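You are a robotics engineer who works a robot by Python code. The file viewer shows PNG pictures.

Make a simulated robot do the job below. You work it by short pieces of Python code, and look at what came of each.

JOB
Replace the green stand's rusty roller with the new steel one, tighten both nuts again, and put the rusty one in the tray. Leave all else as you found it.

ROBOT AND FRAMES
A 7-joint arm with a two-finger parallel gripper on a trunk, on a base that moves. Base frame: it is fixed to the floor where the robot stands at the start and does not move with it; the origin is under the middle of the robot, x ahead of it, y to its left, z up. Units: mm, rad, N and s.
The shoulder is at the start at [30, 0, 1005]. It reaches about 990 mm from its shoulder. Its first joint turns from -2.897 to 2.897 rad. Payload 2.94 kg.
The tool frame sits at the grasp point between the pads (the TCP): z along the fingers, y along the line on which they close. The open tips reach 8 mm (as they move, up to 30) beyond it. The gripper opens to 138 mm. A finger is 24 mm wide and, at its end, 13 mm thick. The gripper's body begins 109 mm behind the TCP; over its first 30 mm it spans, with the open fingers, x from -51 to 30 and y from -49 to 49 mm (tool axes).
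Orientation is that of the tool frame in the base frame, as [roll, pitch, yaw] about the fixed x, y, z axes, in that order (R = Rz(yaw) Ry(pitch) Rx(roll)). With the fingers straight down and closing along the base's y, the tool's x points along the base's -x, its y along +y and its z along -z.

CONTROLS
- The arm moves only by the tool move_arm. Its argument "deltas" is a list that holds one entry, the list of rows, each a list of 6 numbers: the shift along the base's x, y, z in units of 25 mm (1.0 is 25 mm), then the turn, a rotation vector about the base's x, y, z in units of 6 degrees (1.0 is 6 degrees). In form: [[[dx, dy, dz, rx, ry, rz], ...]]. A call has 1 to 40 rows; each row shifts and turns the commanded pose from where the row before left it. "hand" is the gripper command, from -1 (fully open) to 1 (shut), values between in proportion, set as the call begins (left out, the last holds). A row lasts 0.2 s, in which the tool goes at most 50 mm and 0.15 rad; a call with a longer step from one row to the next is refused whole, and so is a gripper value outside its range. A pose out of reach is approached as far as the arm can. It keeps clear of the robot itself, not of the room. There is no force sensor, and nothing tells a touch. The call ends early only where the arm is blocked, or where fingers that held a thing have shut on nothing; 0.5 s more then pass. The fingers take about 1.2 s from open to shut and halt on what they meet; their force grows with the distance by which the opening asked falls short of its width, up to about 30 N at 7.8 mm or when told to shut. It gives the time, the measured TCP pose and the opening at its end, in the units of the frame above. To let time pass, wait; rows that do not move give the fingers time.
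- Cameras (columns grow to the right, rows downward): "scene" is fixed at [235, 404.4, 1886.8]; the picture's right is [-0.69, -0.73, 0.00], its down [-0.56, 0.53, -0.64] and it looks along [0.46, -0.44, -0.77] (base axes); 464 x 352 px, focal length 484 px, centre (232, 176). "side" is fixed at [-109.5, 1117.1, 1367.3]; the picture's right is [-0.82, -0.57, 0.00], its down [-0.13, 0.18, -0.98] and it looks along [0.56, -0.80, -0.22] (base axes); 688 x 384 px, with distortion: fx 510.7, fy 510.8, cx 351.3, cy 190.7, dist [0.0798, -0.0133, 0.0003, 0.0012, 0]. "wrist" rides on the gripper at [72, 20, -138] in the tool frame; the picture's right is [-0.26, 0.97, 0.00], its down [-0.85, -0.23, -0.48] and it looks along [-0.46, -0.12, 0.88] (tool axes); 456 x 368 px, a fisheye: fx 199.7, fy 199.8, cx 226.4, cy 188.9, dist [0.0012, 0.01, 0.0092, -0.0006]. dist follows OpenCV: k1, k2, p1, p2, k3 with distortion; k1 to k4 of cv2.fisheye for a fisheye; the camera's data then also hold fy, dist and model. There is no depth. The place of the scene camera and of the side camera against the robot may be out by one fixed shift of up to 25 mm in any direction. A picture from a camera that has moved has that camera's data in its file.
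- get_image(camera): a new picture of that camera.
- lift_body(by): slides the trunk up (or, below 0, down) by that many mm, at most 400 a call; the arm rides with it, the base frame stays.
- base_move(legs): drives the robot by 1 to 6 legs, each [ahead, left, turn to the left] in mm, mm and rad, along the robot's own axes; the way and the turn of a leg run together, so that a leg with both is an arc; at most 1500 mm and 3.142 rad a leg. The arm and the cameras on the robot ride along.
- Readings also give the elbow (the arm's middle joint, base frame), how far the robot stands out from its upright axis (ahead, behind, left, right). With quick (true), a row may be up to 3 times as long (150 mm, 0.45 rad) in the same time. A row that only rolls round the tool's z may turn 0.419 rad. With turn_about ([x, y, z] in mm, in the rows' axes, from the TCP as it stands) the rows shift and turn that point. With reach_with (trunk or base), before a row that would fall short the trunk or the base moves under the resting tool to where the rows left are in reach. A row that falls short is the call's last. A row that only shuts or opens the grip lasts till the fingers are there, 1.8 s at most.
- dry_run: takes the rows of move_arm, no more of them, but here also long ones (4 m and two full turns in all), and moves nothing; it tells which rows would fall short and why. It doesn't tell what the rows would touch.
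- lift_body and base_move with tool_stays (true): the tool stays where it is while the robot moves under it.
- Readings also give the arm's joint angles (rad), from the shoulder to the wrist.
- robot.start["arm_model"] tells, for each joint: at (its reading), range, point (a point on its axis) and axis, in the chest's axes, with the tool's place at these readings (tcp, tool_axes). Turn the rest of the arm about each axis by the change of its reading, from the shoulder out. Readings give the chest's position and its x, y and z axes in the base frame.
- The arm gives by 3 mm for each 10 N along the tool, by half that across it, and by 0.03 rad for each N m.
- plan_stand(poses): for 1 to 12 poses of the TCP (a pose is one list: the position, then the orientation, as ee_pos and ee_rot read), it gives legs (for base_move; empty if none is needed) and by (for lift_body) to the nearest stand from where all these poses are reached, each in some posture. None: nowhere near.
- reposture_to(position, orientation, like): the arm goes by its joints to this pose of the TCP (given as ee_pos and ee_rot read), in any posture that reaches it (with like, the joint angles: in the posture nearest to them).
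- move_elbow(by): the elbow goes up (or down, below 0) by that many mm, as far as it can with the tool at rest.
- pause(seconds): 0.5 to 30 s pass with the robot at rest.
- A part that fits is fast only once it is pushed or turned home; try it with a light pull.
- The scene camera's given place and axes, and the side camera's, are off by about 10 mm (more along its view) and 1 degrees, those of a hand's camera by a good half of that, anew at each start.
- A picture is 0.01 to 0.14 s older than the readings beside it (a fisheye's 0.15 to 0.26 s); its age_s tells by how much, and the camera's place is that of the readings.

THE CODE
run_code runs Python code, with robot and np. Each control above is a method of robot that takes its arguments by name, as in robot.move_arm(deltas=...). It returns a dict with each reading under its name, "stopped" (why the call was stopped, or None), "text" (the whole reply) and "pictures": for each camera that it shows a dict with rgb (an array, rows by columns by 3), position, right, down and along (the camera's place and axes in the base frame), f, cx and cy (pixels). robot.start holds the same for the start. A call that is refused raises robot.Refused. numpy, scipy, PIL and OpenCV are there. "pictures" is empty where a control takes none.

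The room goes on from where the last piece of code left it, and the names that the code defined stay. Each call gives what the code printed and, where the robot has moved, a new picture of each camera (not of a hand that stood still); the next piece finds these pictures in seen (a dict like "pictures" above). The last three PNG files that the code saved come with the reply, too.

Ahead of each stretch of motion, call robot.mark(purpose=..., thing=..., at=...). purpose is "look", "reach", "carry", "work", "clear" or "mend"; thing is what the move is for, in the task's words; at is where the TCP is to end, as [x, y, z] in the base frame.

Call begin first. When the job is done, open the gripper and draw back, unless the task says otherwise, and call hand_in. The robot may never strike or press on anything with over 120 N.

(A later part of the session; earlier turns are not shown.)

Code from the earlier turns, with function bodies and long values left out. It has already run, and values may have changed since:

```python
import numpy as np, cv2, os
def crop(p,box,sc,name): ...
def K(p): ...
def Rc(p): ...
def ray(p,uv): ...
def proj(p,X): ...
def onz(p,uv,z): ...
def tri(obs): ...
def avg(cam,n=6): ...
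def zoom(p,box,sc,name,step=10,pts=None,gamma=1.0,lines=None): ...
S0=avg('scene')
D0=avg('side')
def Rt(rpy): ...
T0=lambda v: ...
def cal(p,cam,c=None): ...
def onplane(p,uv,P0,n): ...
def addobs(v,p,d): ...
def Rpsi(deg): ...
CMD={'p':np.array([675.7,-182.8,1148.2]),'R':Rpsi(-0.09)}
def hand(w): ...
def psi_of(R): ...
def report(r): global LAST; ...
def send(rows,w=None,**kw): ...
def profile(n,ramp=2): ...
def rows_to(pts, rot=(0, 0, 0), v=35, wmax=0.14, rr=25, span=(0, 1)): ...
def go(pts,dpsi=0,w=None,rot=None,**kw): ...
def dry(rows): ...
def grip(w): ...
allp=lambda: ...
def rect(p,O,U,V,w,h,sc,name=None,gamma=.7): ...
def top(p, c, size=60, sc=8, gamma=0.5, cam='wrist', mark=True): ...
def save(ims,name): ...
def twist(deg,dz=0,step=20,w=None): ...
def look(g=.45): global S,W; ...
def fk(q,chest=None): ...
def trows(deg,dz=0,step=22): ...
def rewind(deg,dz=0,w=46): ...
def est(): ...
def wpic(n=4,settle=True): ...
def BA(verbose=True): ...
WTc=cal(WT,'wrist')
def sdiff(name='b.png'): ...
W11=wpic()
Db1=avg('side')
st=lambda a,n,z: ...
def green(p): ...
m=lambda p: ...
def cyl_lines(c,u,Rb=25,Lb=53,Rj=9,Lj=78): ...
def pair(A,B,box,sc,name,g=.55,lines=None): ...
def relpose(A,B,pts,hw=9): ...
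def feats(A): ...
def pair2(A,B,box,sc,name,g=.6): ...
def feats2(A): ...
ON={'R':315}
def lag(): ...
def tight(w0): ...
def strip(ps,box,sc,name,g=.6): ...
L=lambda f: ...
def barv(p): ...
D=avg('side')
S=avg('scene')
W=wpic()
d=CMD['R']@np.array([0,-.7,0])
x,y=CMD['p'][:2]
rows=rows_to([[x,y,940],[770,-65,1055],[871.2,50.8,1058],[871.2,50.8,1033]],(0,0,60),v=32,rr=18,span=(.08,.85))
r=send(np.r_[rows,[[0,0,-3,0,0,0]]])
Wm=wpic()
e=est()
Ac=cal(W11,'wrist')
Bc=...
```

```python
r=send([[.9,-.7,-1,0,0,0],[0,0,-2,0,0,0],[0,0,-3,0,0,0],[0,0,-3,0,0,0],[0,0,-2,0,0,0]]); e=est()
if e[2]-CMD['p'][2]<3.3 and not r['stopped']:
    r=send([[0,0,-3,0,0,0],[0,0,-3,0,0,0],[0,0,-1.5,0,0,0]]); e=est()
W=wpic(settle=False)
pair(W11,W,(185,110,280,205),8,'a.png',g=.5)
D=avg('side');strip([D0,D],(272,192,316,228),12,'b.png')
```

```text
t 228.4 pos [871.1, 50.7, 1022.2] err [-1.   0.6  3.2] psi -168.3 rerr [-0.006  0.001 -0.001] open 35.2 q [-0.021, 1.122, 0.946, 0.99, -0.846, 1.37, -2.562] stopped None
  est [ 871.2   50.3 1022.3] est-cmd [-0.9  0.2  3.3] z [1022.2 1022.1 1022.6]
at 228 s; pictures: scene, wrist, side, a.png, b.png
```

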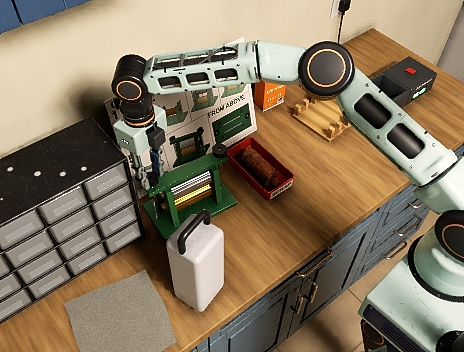

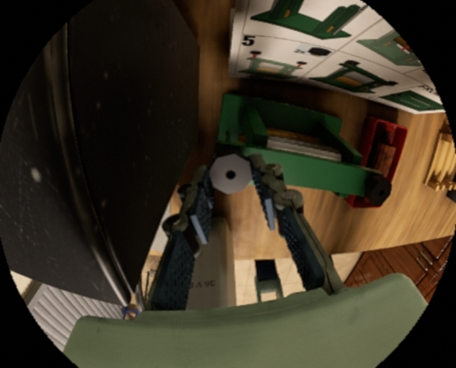

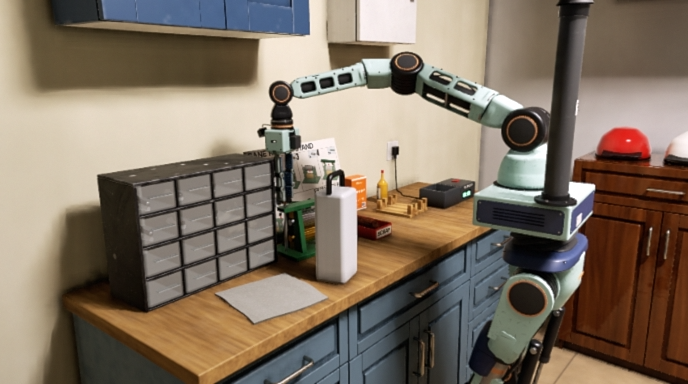

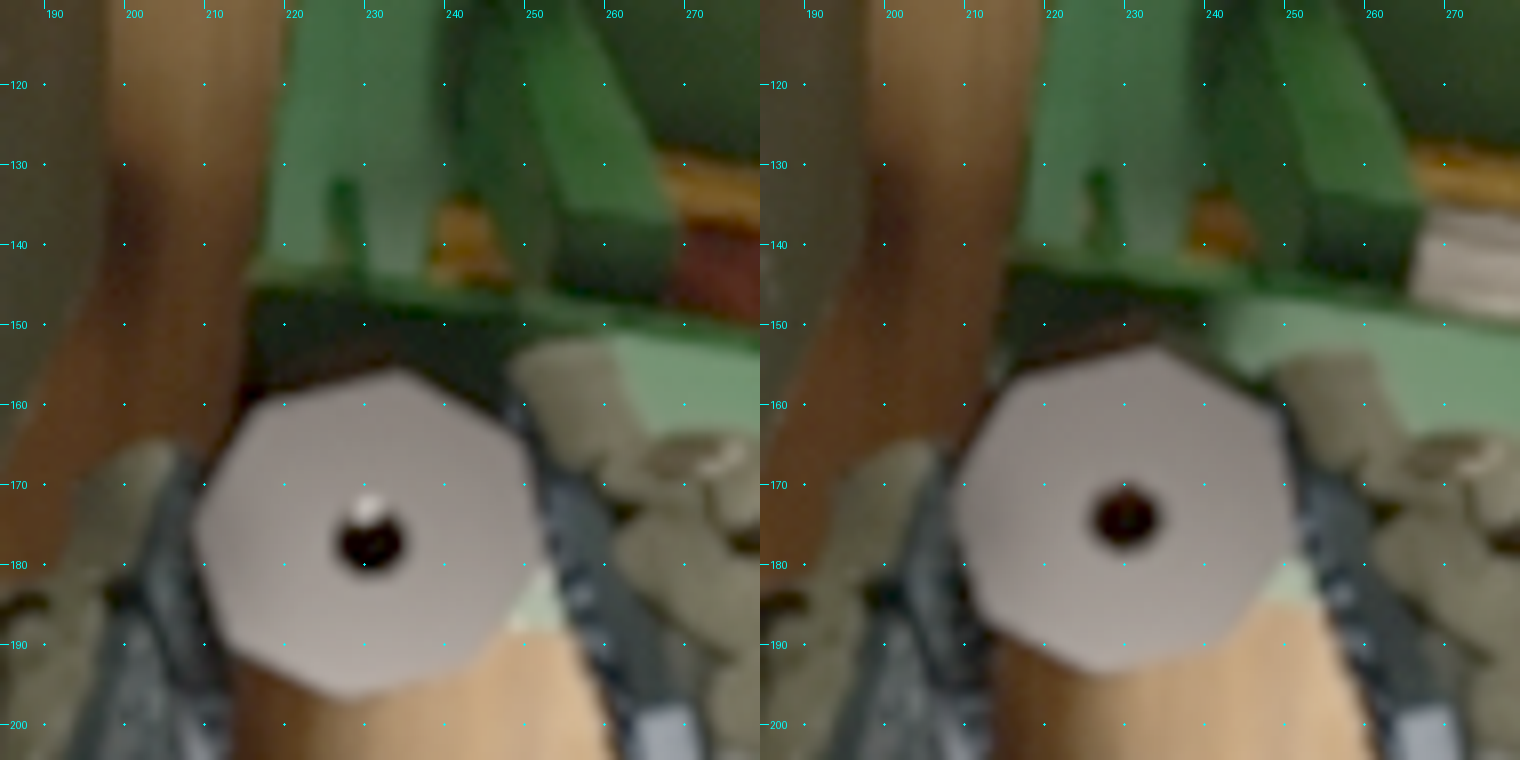

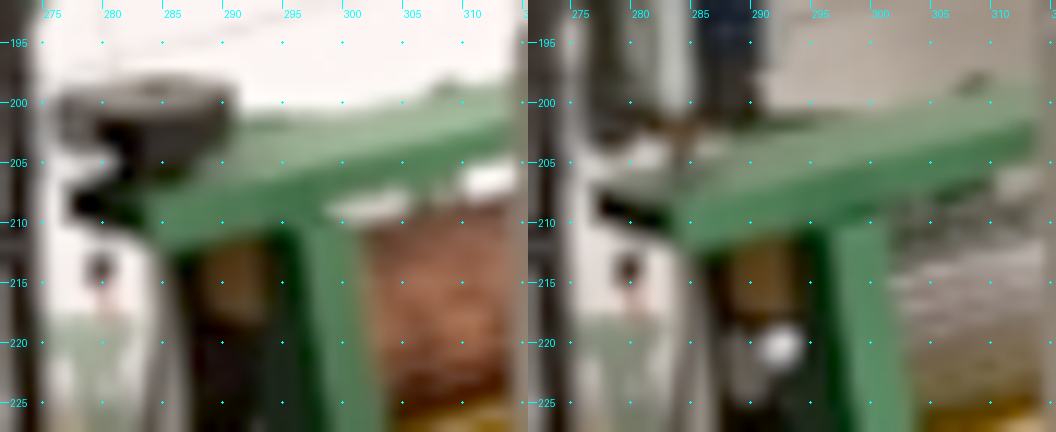

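```python
r=send([[-.5,.2,-1.5,0,0,0],[0,0,-2,0,0,0]]); e=est()
if e[2]-CMD['p'][2]<4 and not r['stopped']:
    r=send([[0,0,-2,0,0,0],[0,0,-2,0,0,0]]); e=est()
```

```text
t 229.2 pos [870.9, 50.3, 1018.8] err [-0.7  0.   3.3] psi -168.3 rerr [-0.006  0.001 -0.001] open 35.2 q [-0.024, 1.129, 0.942, 0.988, -0.848, 1.367, -2.562] stopped None
  est [ 871.    50.7 1018.4] est-cmd [-0.6  0.4  2.9] z [1018.8 1017.5 1019. ]
t 229.8 pos [870.0, 50.5, 1015.9] err [-1.6  0.2  4.4] psi -168.3 rerr [-0.006  0.001 -0.001] open 35.2 q [-0.023, 1.131, 0.941, 0.993, -0.848, 1.36, -2.56] stopped None
  est [ 869.9   50.4 1016. ] est-cmd [-1.7  0.1  4.5] z [1015.9 1014.9 1017.2]
at 230 s; pictures: scene, wrist, side
```

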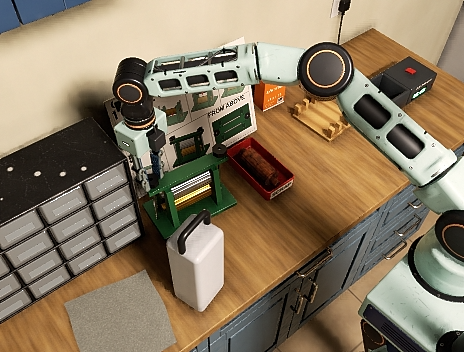

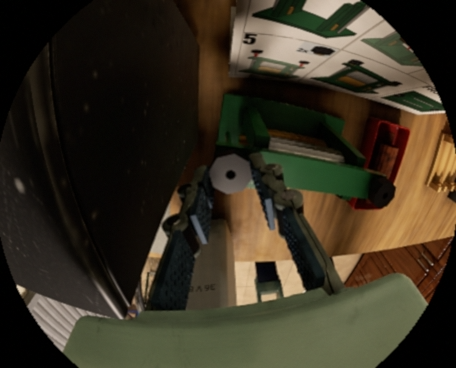

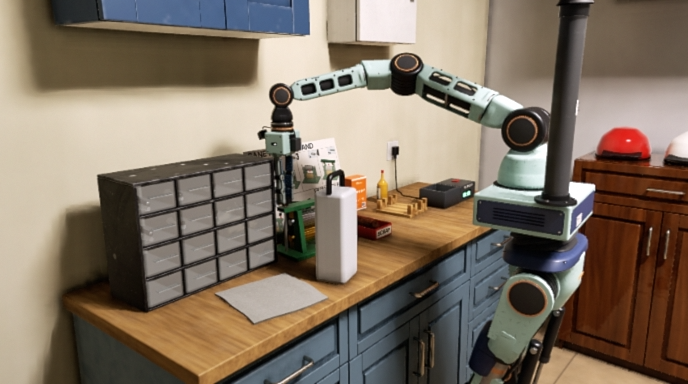

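```python
robot.mark(purpose='work',thing='left nut of the green stand',at=[871.2,50.5,1014])
rows=trows(-315,-1.1,step=20); rows[:4,0]=-.5/4; rows[:4,1]=.2/4
r=send(rows); z0=est()[2]; ON['L']=315
r=send([[0,0,3,0,0,0],[0,0,3,0,0,0]]); z1=est()[2]; print('rise on pull',z1-z0)
if z1-z0<1.5 and not r['stopped']:
    for dz in (-3.5,1.2):
        r=rewind(315,dz=dz,w=44)
        if r['stopped']: break
        r=grip(0); w0=r['opening']; est()
        r=twist(-315,dz=-1.2,step=22); est(); ON['L']+=315
        if tight(w0): break
print(ON,lag())
W=wpic(settle=False); zoom(W,(185,110,280,205),8,'a.png',gamma=.45)
S=sdiff()
```

```text
t 233.6 pos [870.5, 49.1, 1014.1] err [-0.6 -1.4  3.7] psi -123.6 rerr [-0.003  0.001 -0.007] open 35.2 q [-0.428, 0.955, -0.03, 1.0, 0.024, 1.189, 2.555] stopped None
  est [ 870.4   49.8 1014.4] est-cmd [-0.7 -0.7  4. ] z [1014.1 1013.5 1015.7]
t 234.1 pos [870.5, 49.1, 1014.1] err [-0.6 -1.4 -2.3] psi -123.5 rerr [-0.003  0.001 -0.005] open 35.2 q [-0.428, 0.949, -0.03, 1.005, 0.023, 1.187, 2.555] stopped None
  est [ 870.9   50.1 1015.1] est-cmd [-0.2 -0.4 -1.3] z [1014.1 1015.5 1015.7]
rise on pull 0.6718245165333201
t 238.4 pos [871.1, 50.3, 1015.3] err [ 0.  -0.2  2.4] psi -168.2 rerr [-0.003  0.     0.   ] open 44.4 q [-0.021, 1.129, 0.941, 0.998, -0.848, 1.354, -2.557] stopped None
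t 239.1 pos [870.7, 50.4, 1016.8] err [-0.4 -0.1  3.9] psi -168.3 rerr [-0.006 -0.001 -0.002] open 34.8 q [-0.021, 1.129, 0.939, 0.998, -0.848, 1.356, -2.557] stopped None
  est [ 870.3   50.7 1015.9] est-cmd [-0.8  0.2  3. ] z [1016.8 1015.6 1015.4]
t 242.7 pos [871.7, 49.7, 1013.8] err [ 0.6 -0.8  2.1] psi -123.5 rerr [-0.001 -0.003 -0.005] open 34.8 q [-0.422, 0.949, -0.019, 1.005, 0.014, 1.183, 2.56] stopped None
  est [ 871.3   50.2 1014.2] est-cmd [ 0.2 -0.3  2.5] z [1013.8 1015.1 1013.6]
t 246.7 pos [869.4, 50.0, 1014.8] err [-1.7 -0.5  1.9] psi -168.1 rerr [ 0.002 -0.001  0.002] open 44.2 q [-0.016, 1.129, 0.944, 1.004, -0.848, 1.351, -2.56] stopped None
t 247.5 pos [869.5, 49.8, 1014.7] err [-1.6 -0.7  1.8] psi -168.2 rerr [ 0.002 -0.001  0.   ] open 35.4 q [-0.016, 1.129, 0.944, 1.004, -0.846, 1.351, -2.559] stopped None
  est [ 869.6   50.6 1015.1] est-cmd [-1.5  0.1  2.2] z [1014.7 1014.7 1016.1]
t 251.2 pos [869.7, 48.7, 1014.2] err [-1.4 -1.8  2.5] psi -123.7 rerr [-0.004 -0.001 -0.008] open 35.4 q [-0.419, 0.955, -0.01, 0.998, 0.005, 1.19, 2.566] stopped None
  est [ 870.2   49.9 1014.4] est-cmd [-0.9 -0.6  2.7] z [1014.2 1014.3 1014.9]
{'R': 1080, 'L': 945} -0.00834311521650155
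at 251 s; pictures: scene, wrist, side, a.png, b.png
```

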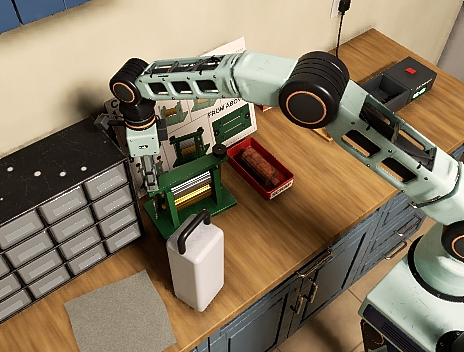

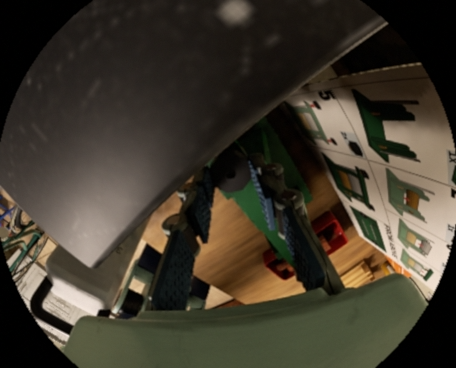

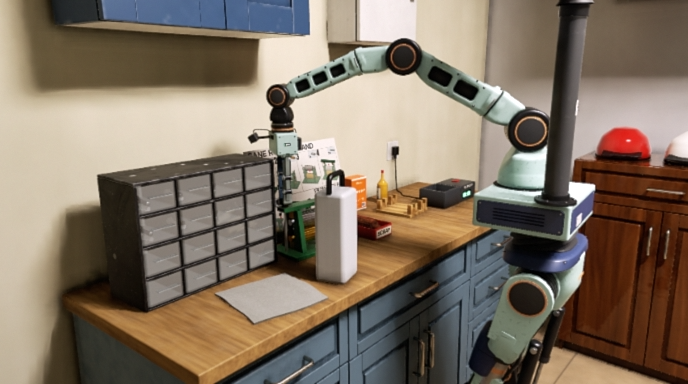

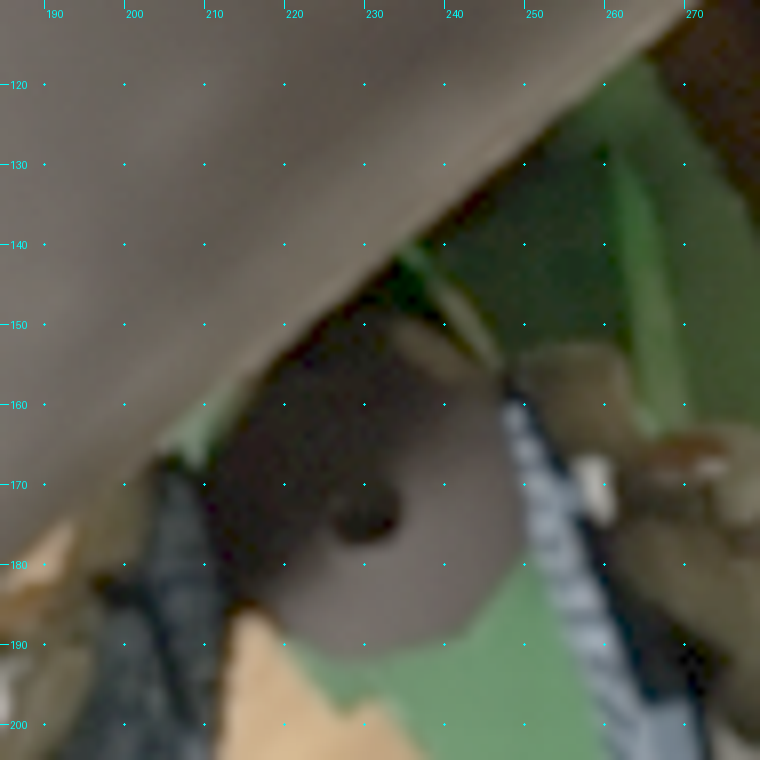

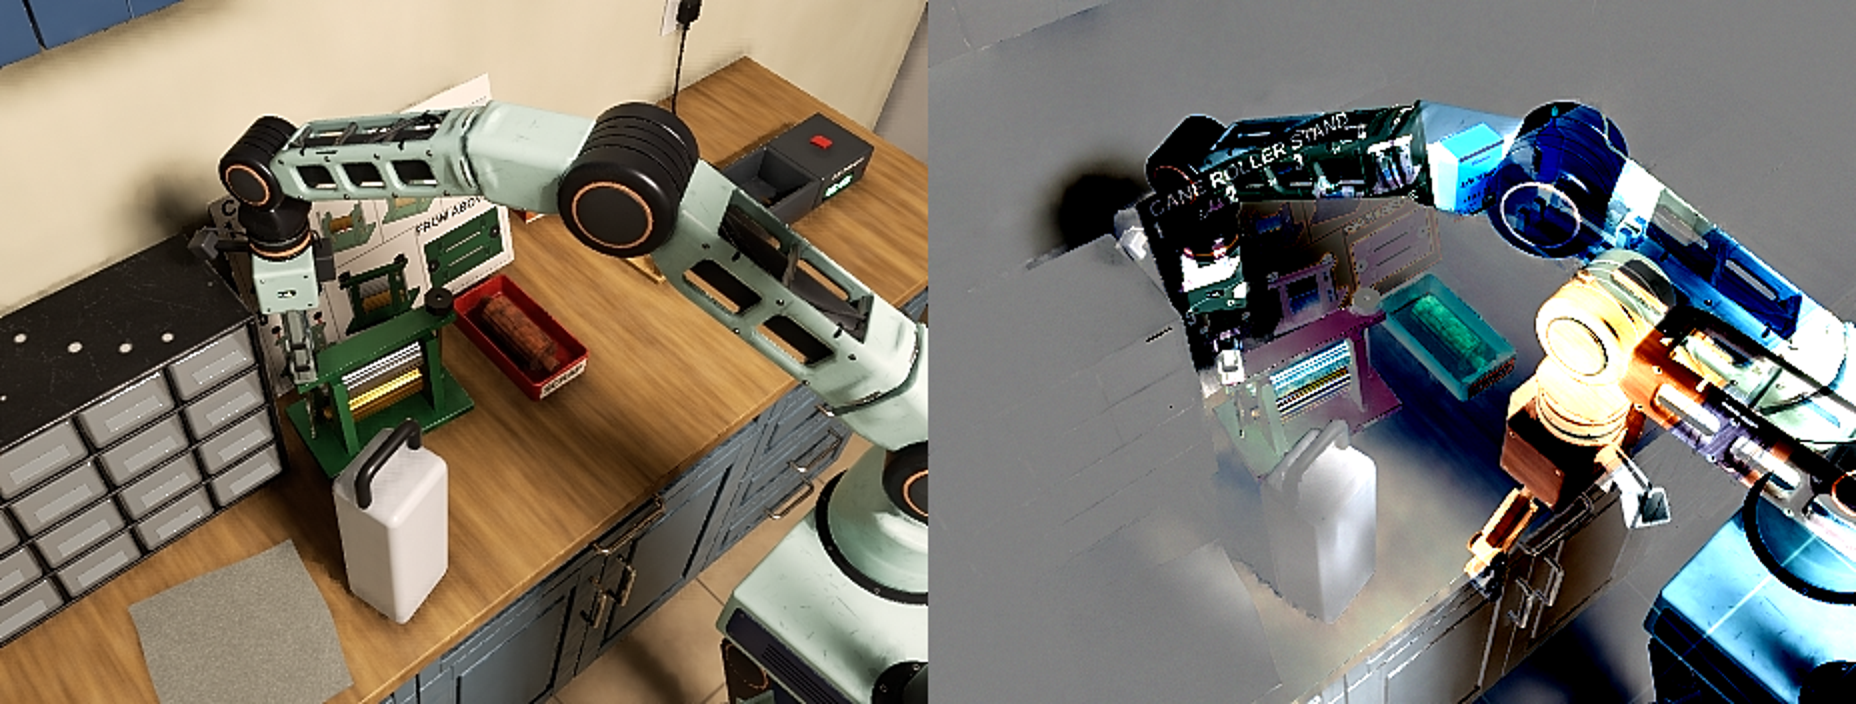

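```python
r=rewind(315,dz=-.5,w=44); r=grip(0); w0=r['opening']; est(); Wt0=wpic(settle=False)
r=twist(-130,dz=-.3,step=18); a=130
while a<305 and not tight(w0):
    r=send([[0,0,0,0,0,-np.radians(5)]]*2); a+=10
ON['L']+=a; print(ON,lag())
W=wpic(); pair(Wt0,W,(185,110,280,205),8,'a.png',g=.45)
S=avg('scene'); pair2(S0,S,(135,135,240,240),7,'b.png')
```

```text
t 255.2 pos [870.3, 49.7, 1014.6] err [-0.8 -0.8  3.4] psi -168.1 rerr [-0.001 -0.001  0.002] open 44.4 q [-0.017, 1.134, 0.951, 0.998, -0.857, 1.356, -2.559] stopped None
t 256.1 pos [870.5, 49.4, 1014.3] err [-0.6 -1.1  3.1] psi -168.5 rerr [-0.004 -0.001 -0.005] open 35.2 q [-0.017, 1.134, 0.949, 0.998, -0.857, 1.356, -2.552] stopped None
  est [ 870.8   50.  1014.8] est-cmd [-0.3 -0.5  3.6] z [1014.3 1014.7 1015.3]
t 258.2 pos [872.0, 50.9, 1013.6] err [0.9 0.4 2.7] psi 61.7 rerr [ 0.002  0.001 -0.002] open 35.2 q [-0.141, 1.028, 0.6, 0.995, -0.531, 1.253, -0.415] stopped None
t 258.9 pos [872.1, 50.7, 1013.6] err [1.  0.2 2.7] psi 51.7 rerr [ 0.003 -0.001 -0.001] open 35.2 q [-0.154, 1.018, 0.567, 0.998, -0.501, 1.241, -0.255] stopped None
t 259.5 pos [872.2, 50.6, 1013.6] err [1.1 0.1 2.7] psi 42.1 rerr [ 0.004 -0.003  0.005] open 35.2 q [-0.168, 1.011, 0.532, 0.998, -0.469, 1.234, -0.099] stopped None
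t 260.3 pos [872.2, 50.4, 1013.6] err [ 1.1 -0.1  2.7] psi 32.4 rerr [ 0.001 -0.003  0.011] open 35.2 q [-0.183, 1.002, 0.497, 1.002, -0.44, 1.227, 0.058] stopped None
t 261.0 pos [870.8, 50.5, 1012.9] err [-0.3  0.   2. ] psi 22.7 rerr [-0.    -0.003  0.015] open 35.2 q [-0.18, 1.005, 0.508, 1.0, -0.452, 1.229, 0.232] stopped None
{'R': 1080, 'L': 1115} 0.015108473147265471
t 261.5 pos [870.8, 50.5, 1012.9] err [-0.3  0.   2. ] psi 22.3 rerr [ 0.    -0.002  0.009] open 35.2 q [-0.18, 1.005, 0.506, 0.998, -0.45, 1.23, 0.237] stopped None
at 262 s; pictures: scene, wrist, side, a.png, b.png
```

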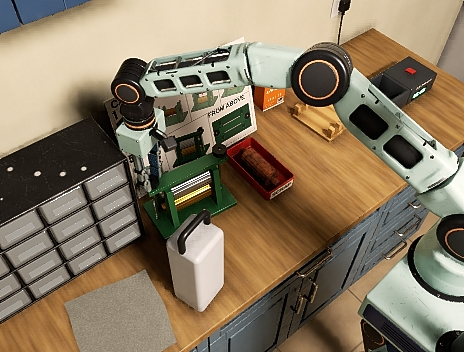

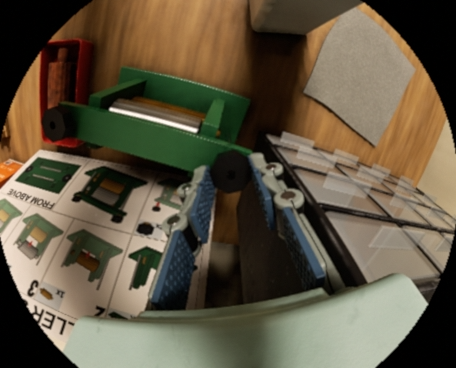

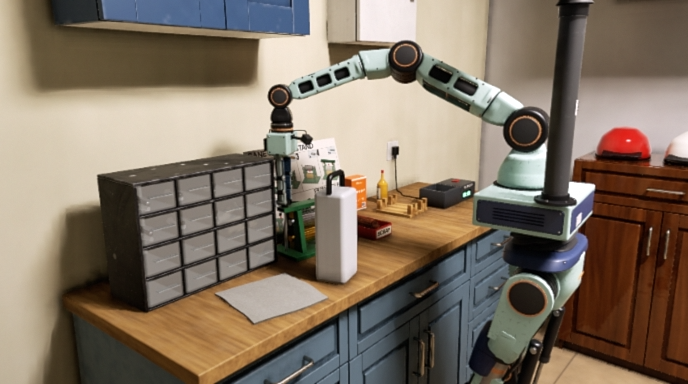

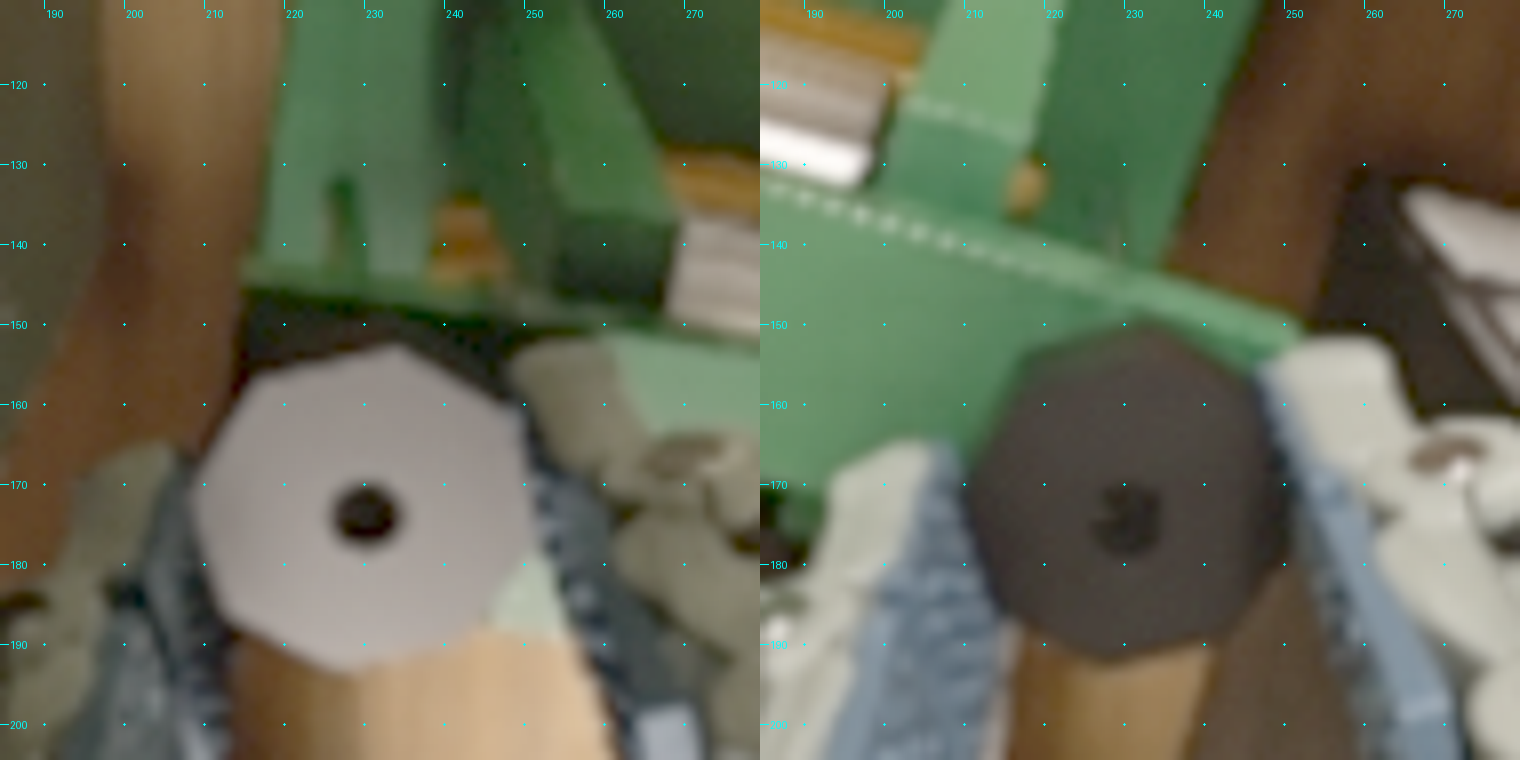

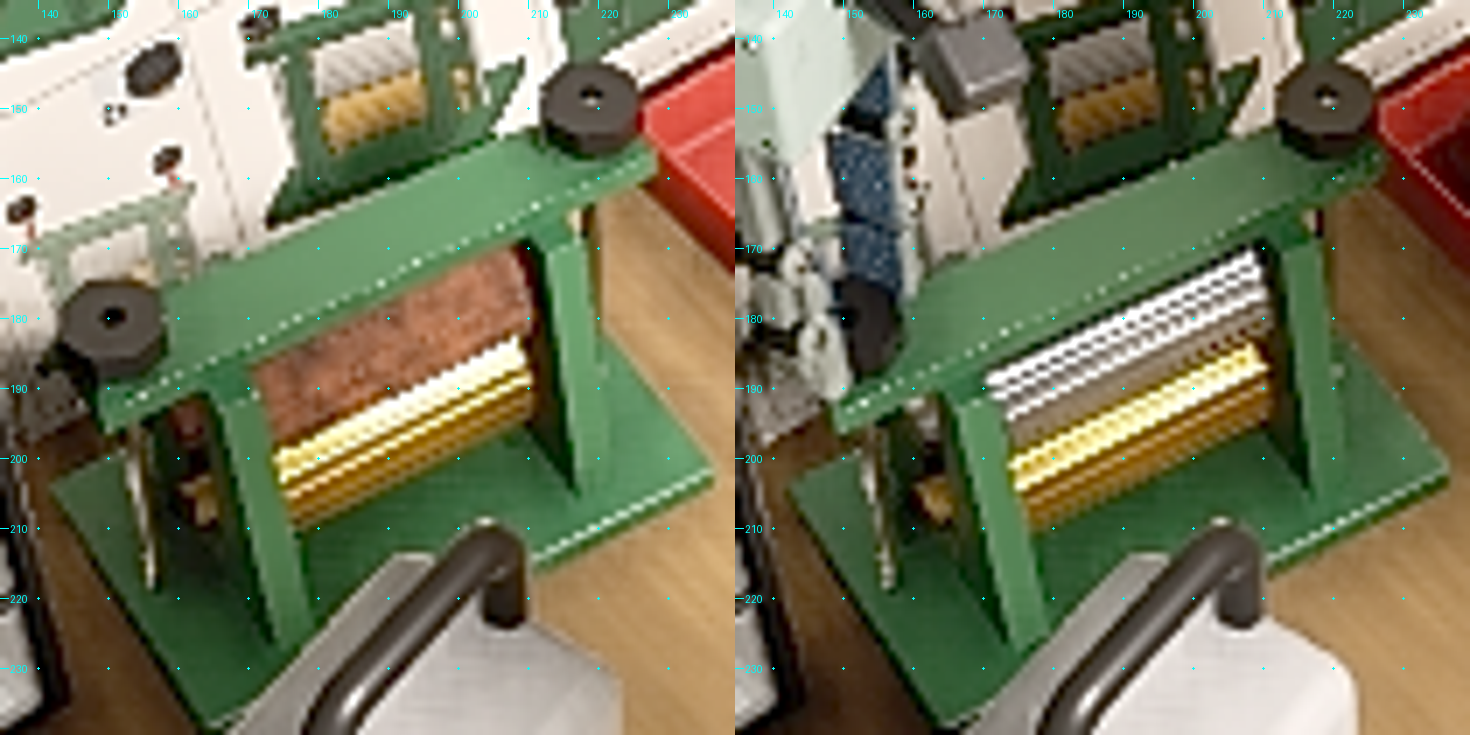

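```python
Wt1=W
for i in range(6):
    r=send([[0,0,0,0,0,-np.radians(3.5)]]*2); ON['L']+=7
    if r['stopped'] or lag()>.026 or r['opening']>w0+.4: break
print(ON,lag())
W=wpic(); pair(Wt1,W,(185,110,280,205),8,'a.png',g=.45)
S=avg('scene'); pair2(S0,S,(135,135,240,240),7,'b.png')
```

```text
t 262.3 pos [870.4, 50.4, 1013.0] err [-0.7 -0.1  2.1] psi 16.0 rerr [-0.003 -0.008  0.02 ] open 35.5 q [-0.19, 0.995, 0.482, 1.012, -0.433, 1.216, 0.344] stopped None
t 263.1 pos [871.1, 51.2, 1014.6] err [0.  0.7 3.7] psi 8.6 rerr [-0.003 -0.002  0.014] open 36.7 q [-0.202, 0.995, 0.456, 1.002, -0.408, 1.223, 0.457] stopped None
{'R': 1080, 'L': 1129} 0.014455158852707718
t 263.6 pos [871.1, 51.2, 1014.6] err [0.  0.7 3.7] psi 8.6 rerr [-0.003 -0.     0.013] open 36.7 q [-0.204, 0.995, 0.456, 1.002, -0.408, 1.223, 0.461] stopped None
at 264 s; pictures: scene, wrist, side, a.png, b.png
```

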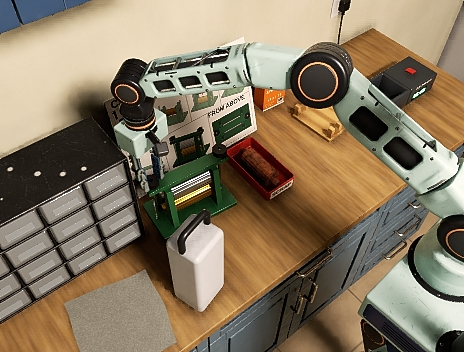

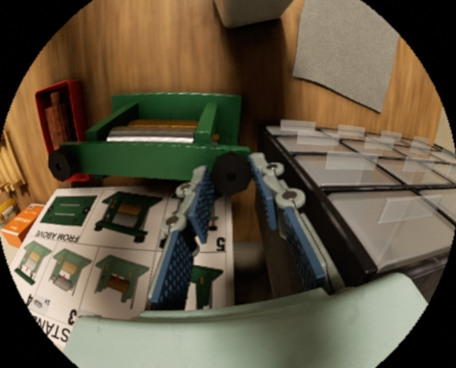

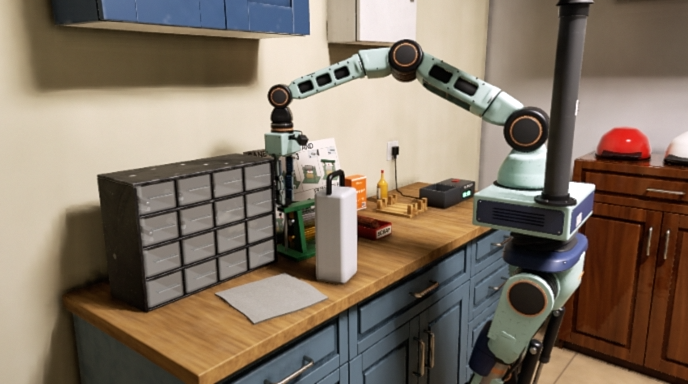

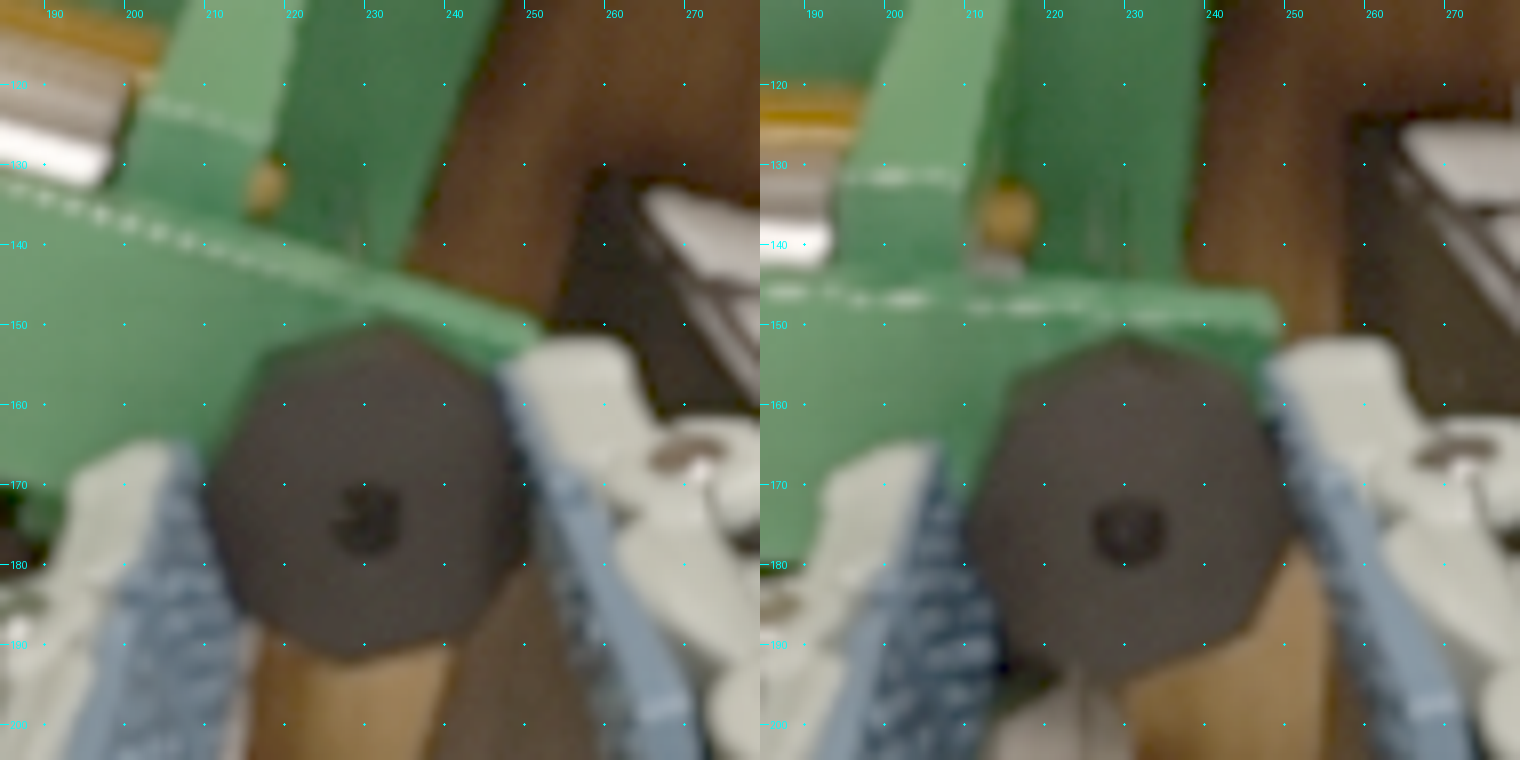

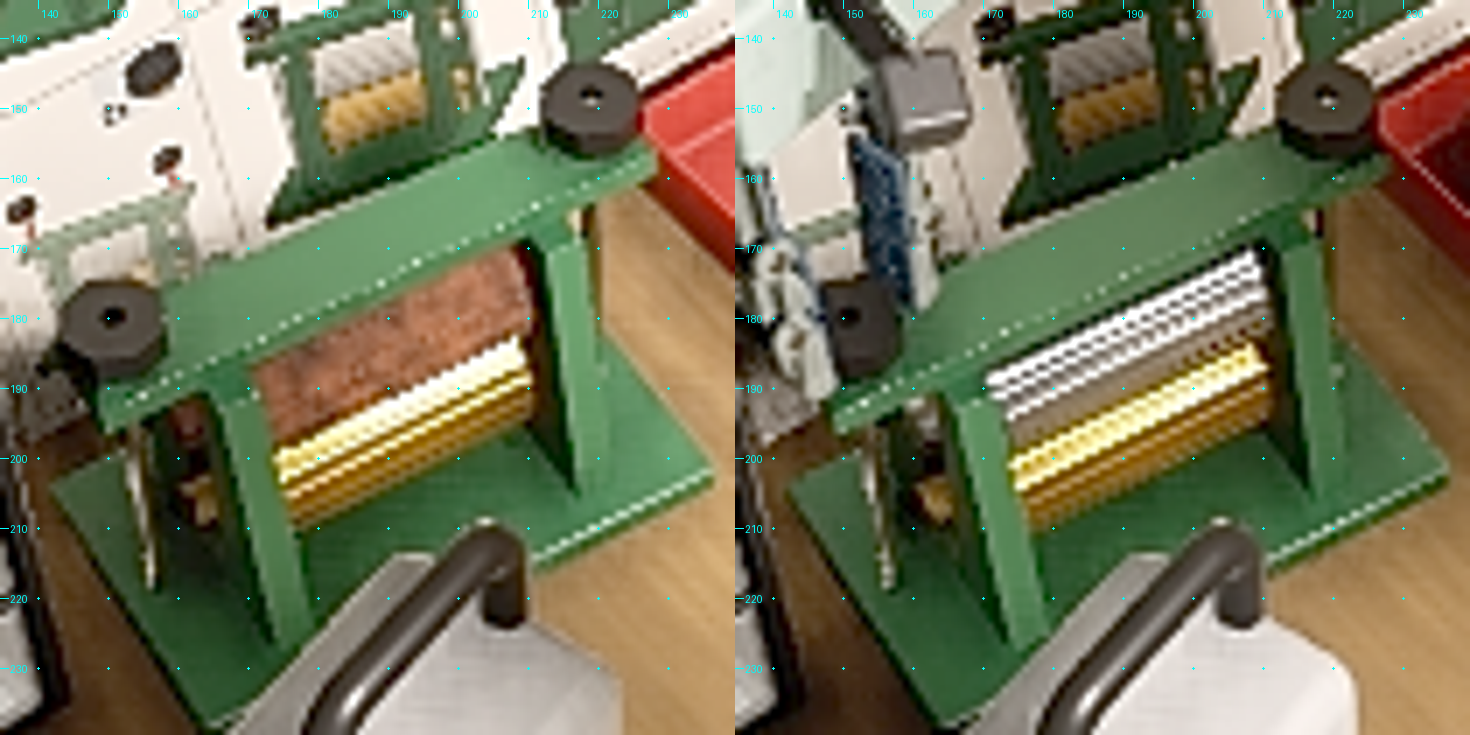

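```python
robot.mark(purpose='clear',thing='left nut of the green stand',at=[871,50.5,1045])
r=grip(45)
robot.mark(purpose='reach',thing='right nut of the green stand',at=[837.4,-134.8,1011])
x,y=CMD['p'][:2]
rows=rows_to([[x,y,1058],[837.4,-134.8,1058],[837.4,-134.8,1014]],(0,0,11.8-psi_of(CMD['R'])),v=24,rr=16)
r=send(np.r_[rows,[[0,0,-4.5,0,0,0]]]); est()
r=grip(0); w0=r['opening']; est(); Wt0=wpic(settle=False)
assert 34<w0<36
robot.mark(purpose='work',thing='right nut of the green stand',at=[837.4,-134.8,1011])
r=send([[0,0,0,0,0,-np.radians(5)]]*4); a=20
while a<125 and not(r['stopped'] or lag()>.028 or r['opening']>w0+.4):
    r=send([[0,0,0,0,0,-np.radians(4)]]*2); a+=8
ON['R']+=a; print(ON,lag())
W=wpic(); pair(Wt0,W,(185,110,280,205),8,'a.png',g=.45)
S=avg('scene'); pair2(S0,S,(135,135,240,240),7,'b.png')
D=avg('side');strip([D0,D],(272,192,316,228),12,'c.png')
```

```text
t 264.5 pos [870.0, 50.4, 1015.3] err [-1.1 -0.1  4.4] psi 7.5 rerr [ 0.002  0.004 -0.006] open 44.8 q [-0.202, 0.998, 0.457, 0.991, -0.4, 1.232, 0.471] stopped None
t 268.0 pos [836.3, -135.3, 1012.4] err [-1.1 -0.5  2.9] psi 11.4 rerr [-0.001 -0.001 -0.007] open 44.8 q [0.169, 0.757, 0.468, 1.47, -0.377, 1.005, 0.19] stopped None
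  est [ 835.8 -133.6 1012.5] est-cmd [-1.6  1.2  3. ] z [1012.4 1012.5 1012.5]
t 269.1 pos [835.6, -136.4, 1012.5] err [-1.8 -1.6  3. ] psi 11.4 rerr [-0.003 -0.002 -0.007] open 35.2 q [0.168, 0.757, 0.466, 1.47, -0.379, 1.005, 0.192] stopped None
  est [ 835.7 -134.5 1012.4] est-cmd [-1.7  0.3  2.9] z [1012.5 1012.2 1012.4]
t 270.3 pos [835.7, -136.0, 1012.4] err [-1.7 -1.2  2.9] psi -7.5 rerr [-0.003  0.002  0.012] open 35.2 q [0.115, 0.744, 0.386, 1.466, -0.311, 0.995, 0.48] stopped None
t 271.0 pos [835.7, -135.9, 1012.4] err [-1.7 -1.1  2.9] psi -15.4 rerr [-0.001  0.001  0.014] open 35.2 q [0.094, 0.738, 0.353, 1.464, -0.283, 0.993, 0.597] stopped None
t 271.7 pos [836.7, -133.8, 1011.9] err [-0.7  1.   2.4] psi -23.1 rerr [-0.001  0.002  0.02 ] open 35.2 q [0.075, 0.731, 0.319, 1.468, -0.257, 0.986, 0.712] stopped None
t 272.9 pos [837.1, -133.9, 1011.9] err [-0.3  0.9  2.4] psi -31.1 rerr [-0.001  0.001  0.019] open 36.2 q [0.054, 0.73, 0.286, 1.464, -0.227, 0.984, 0.831] stopped None
{'R': 1124, 'L': 1129} 0.019403361450870068
t 273.4 pos [837.1, -134.0, 1011.9] err [-0.3  0.8  2.4] psi -31.3 rerr [0.    0.001 0.015] open 36.2 q [0.056, 0.73, 0.286, 1.464, -0.225, 0.983, 0.833] stopped None
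at 273 s; pictures: scene, wrist, side, a.png, b.png, c.png
```

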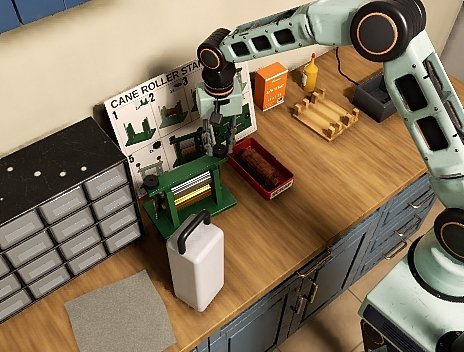

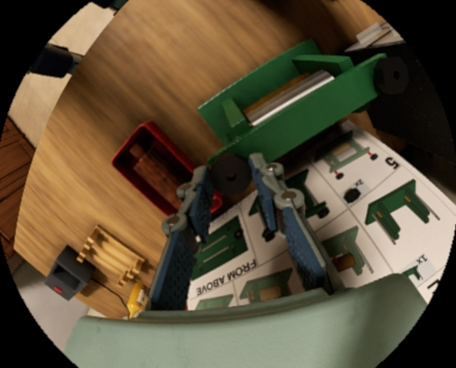

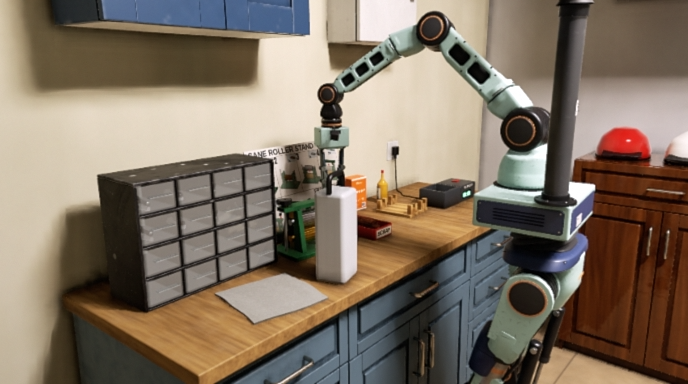

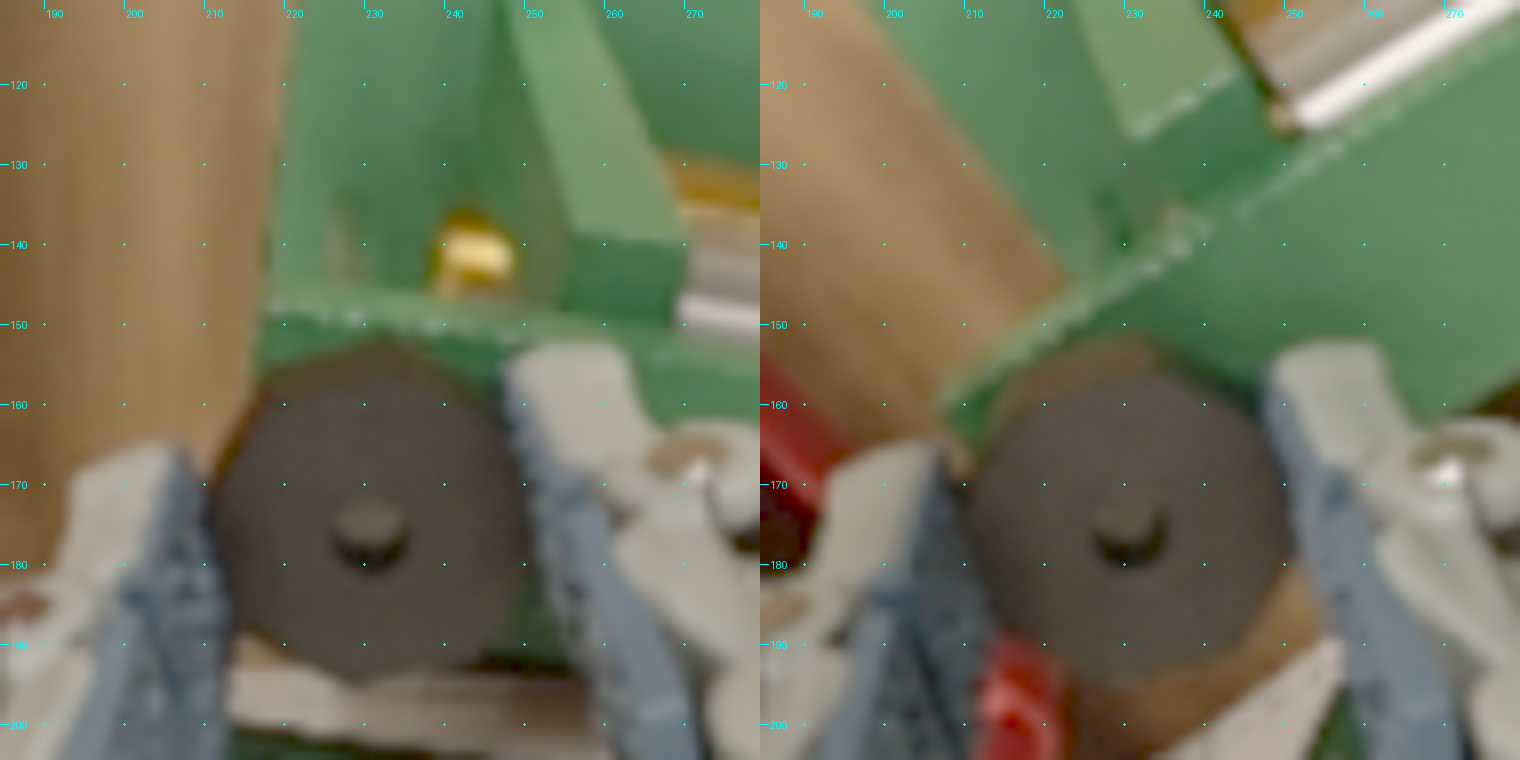

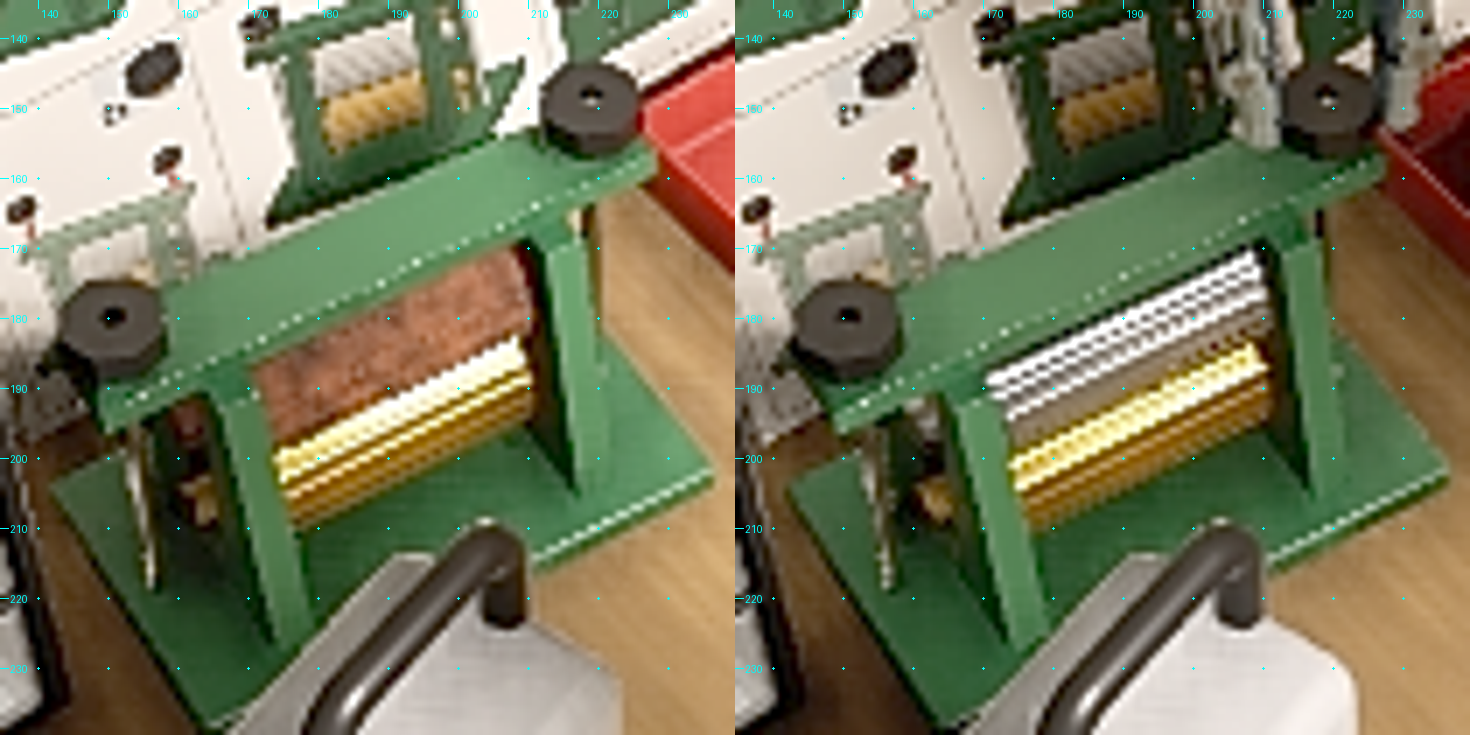

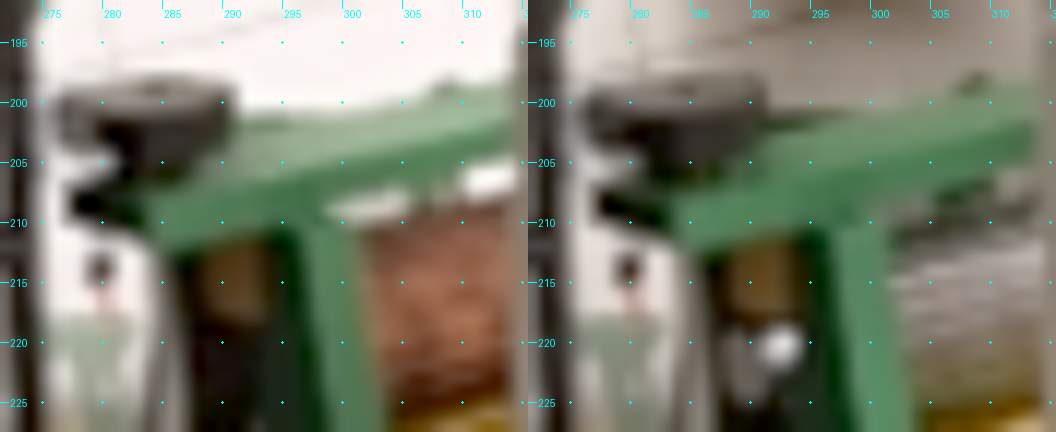

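```python
robot.mark(purpose='clear',thing='green stand',at=[660,-190,1160])
r=grip(55)
r=go([[837.4,-134.8,1075],[660,-190,1160]],dpsi=-psi_of(CMD['R']),w=138,v=35,rr=30,span=(.15,1))
W=wpic(); S=sdiff('a.png')
pair2(S0,S,(130,120,305,250),5,'b.png')
zoom(W,(160,120,345,260),6,'c.png',gamma=.6,step=50)
```

```text
t 274.4 pos [837.3, -137.0, 1012.1] err [-0.1 -2.2  2.6] psi -32.3 rerr [ 0.002  0.001 -0.003] open 54.7 q [0.054, 0.728, 0.283, 1.466, -0.223, 0.981, 0.846] stopped None
t 276.8 pos [657.2, -191.8, 1162.2] err [-2.8 -1.8  2.2] psi -0.1 rerr [-0.004  0.    -0.003] open 138.0 q [0.33, 0.068, 0.4, 1.974, -0.033, 1.103, 0.087] stopped None
t 277.3 pos [657.3, -191.6, 1162.2] err [-2.7 -1.6  2.2] psi -0.3 rerr [-0.005  0.002 -0.005] open 138.0 q [0.328, 0.072, 0.401, 1.972, -0.035, 1.107, 0.091] stopped None
at 277 s; pictures: scene, wrist, side, a.png, b.png, c.png
```

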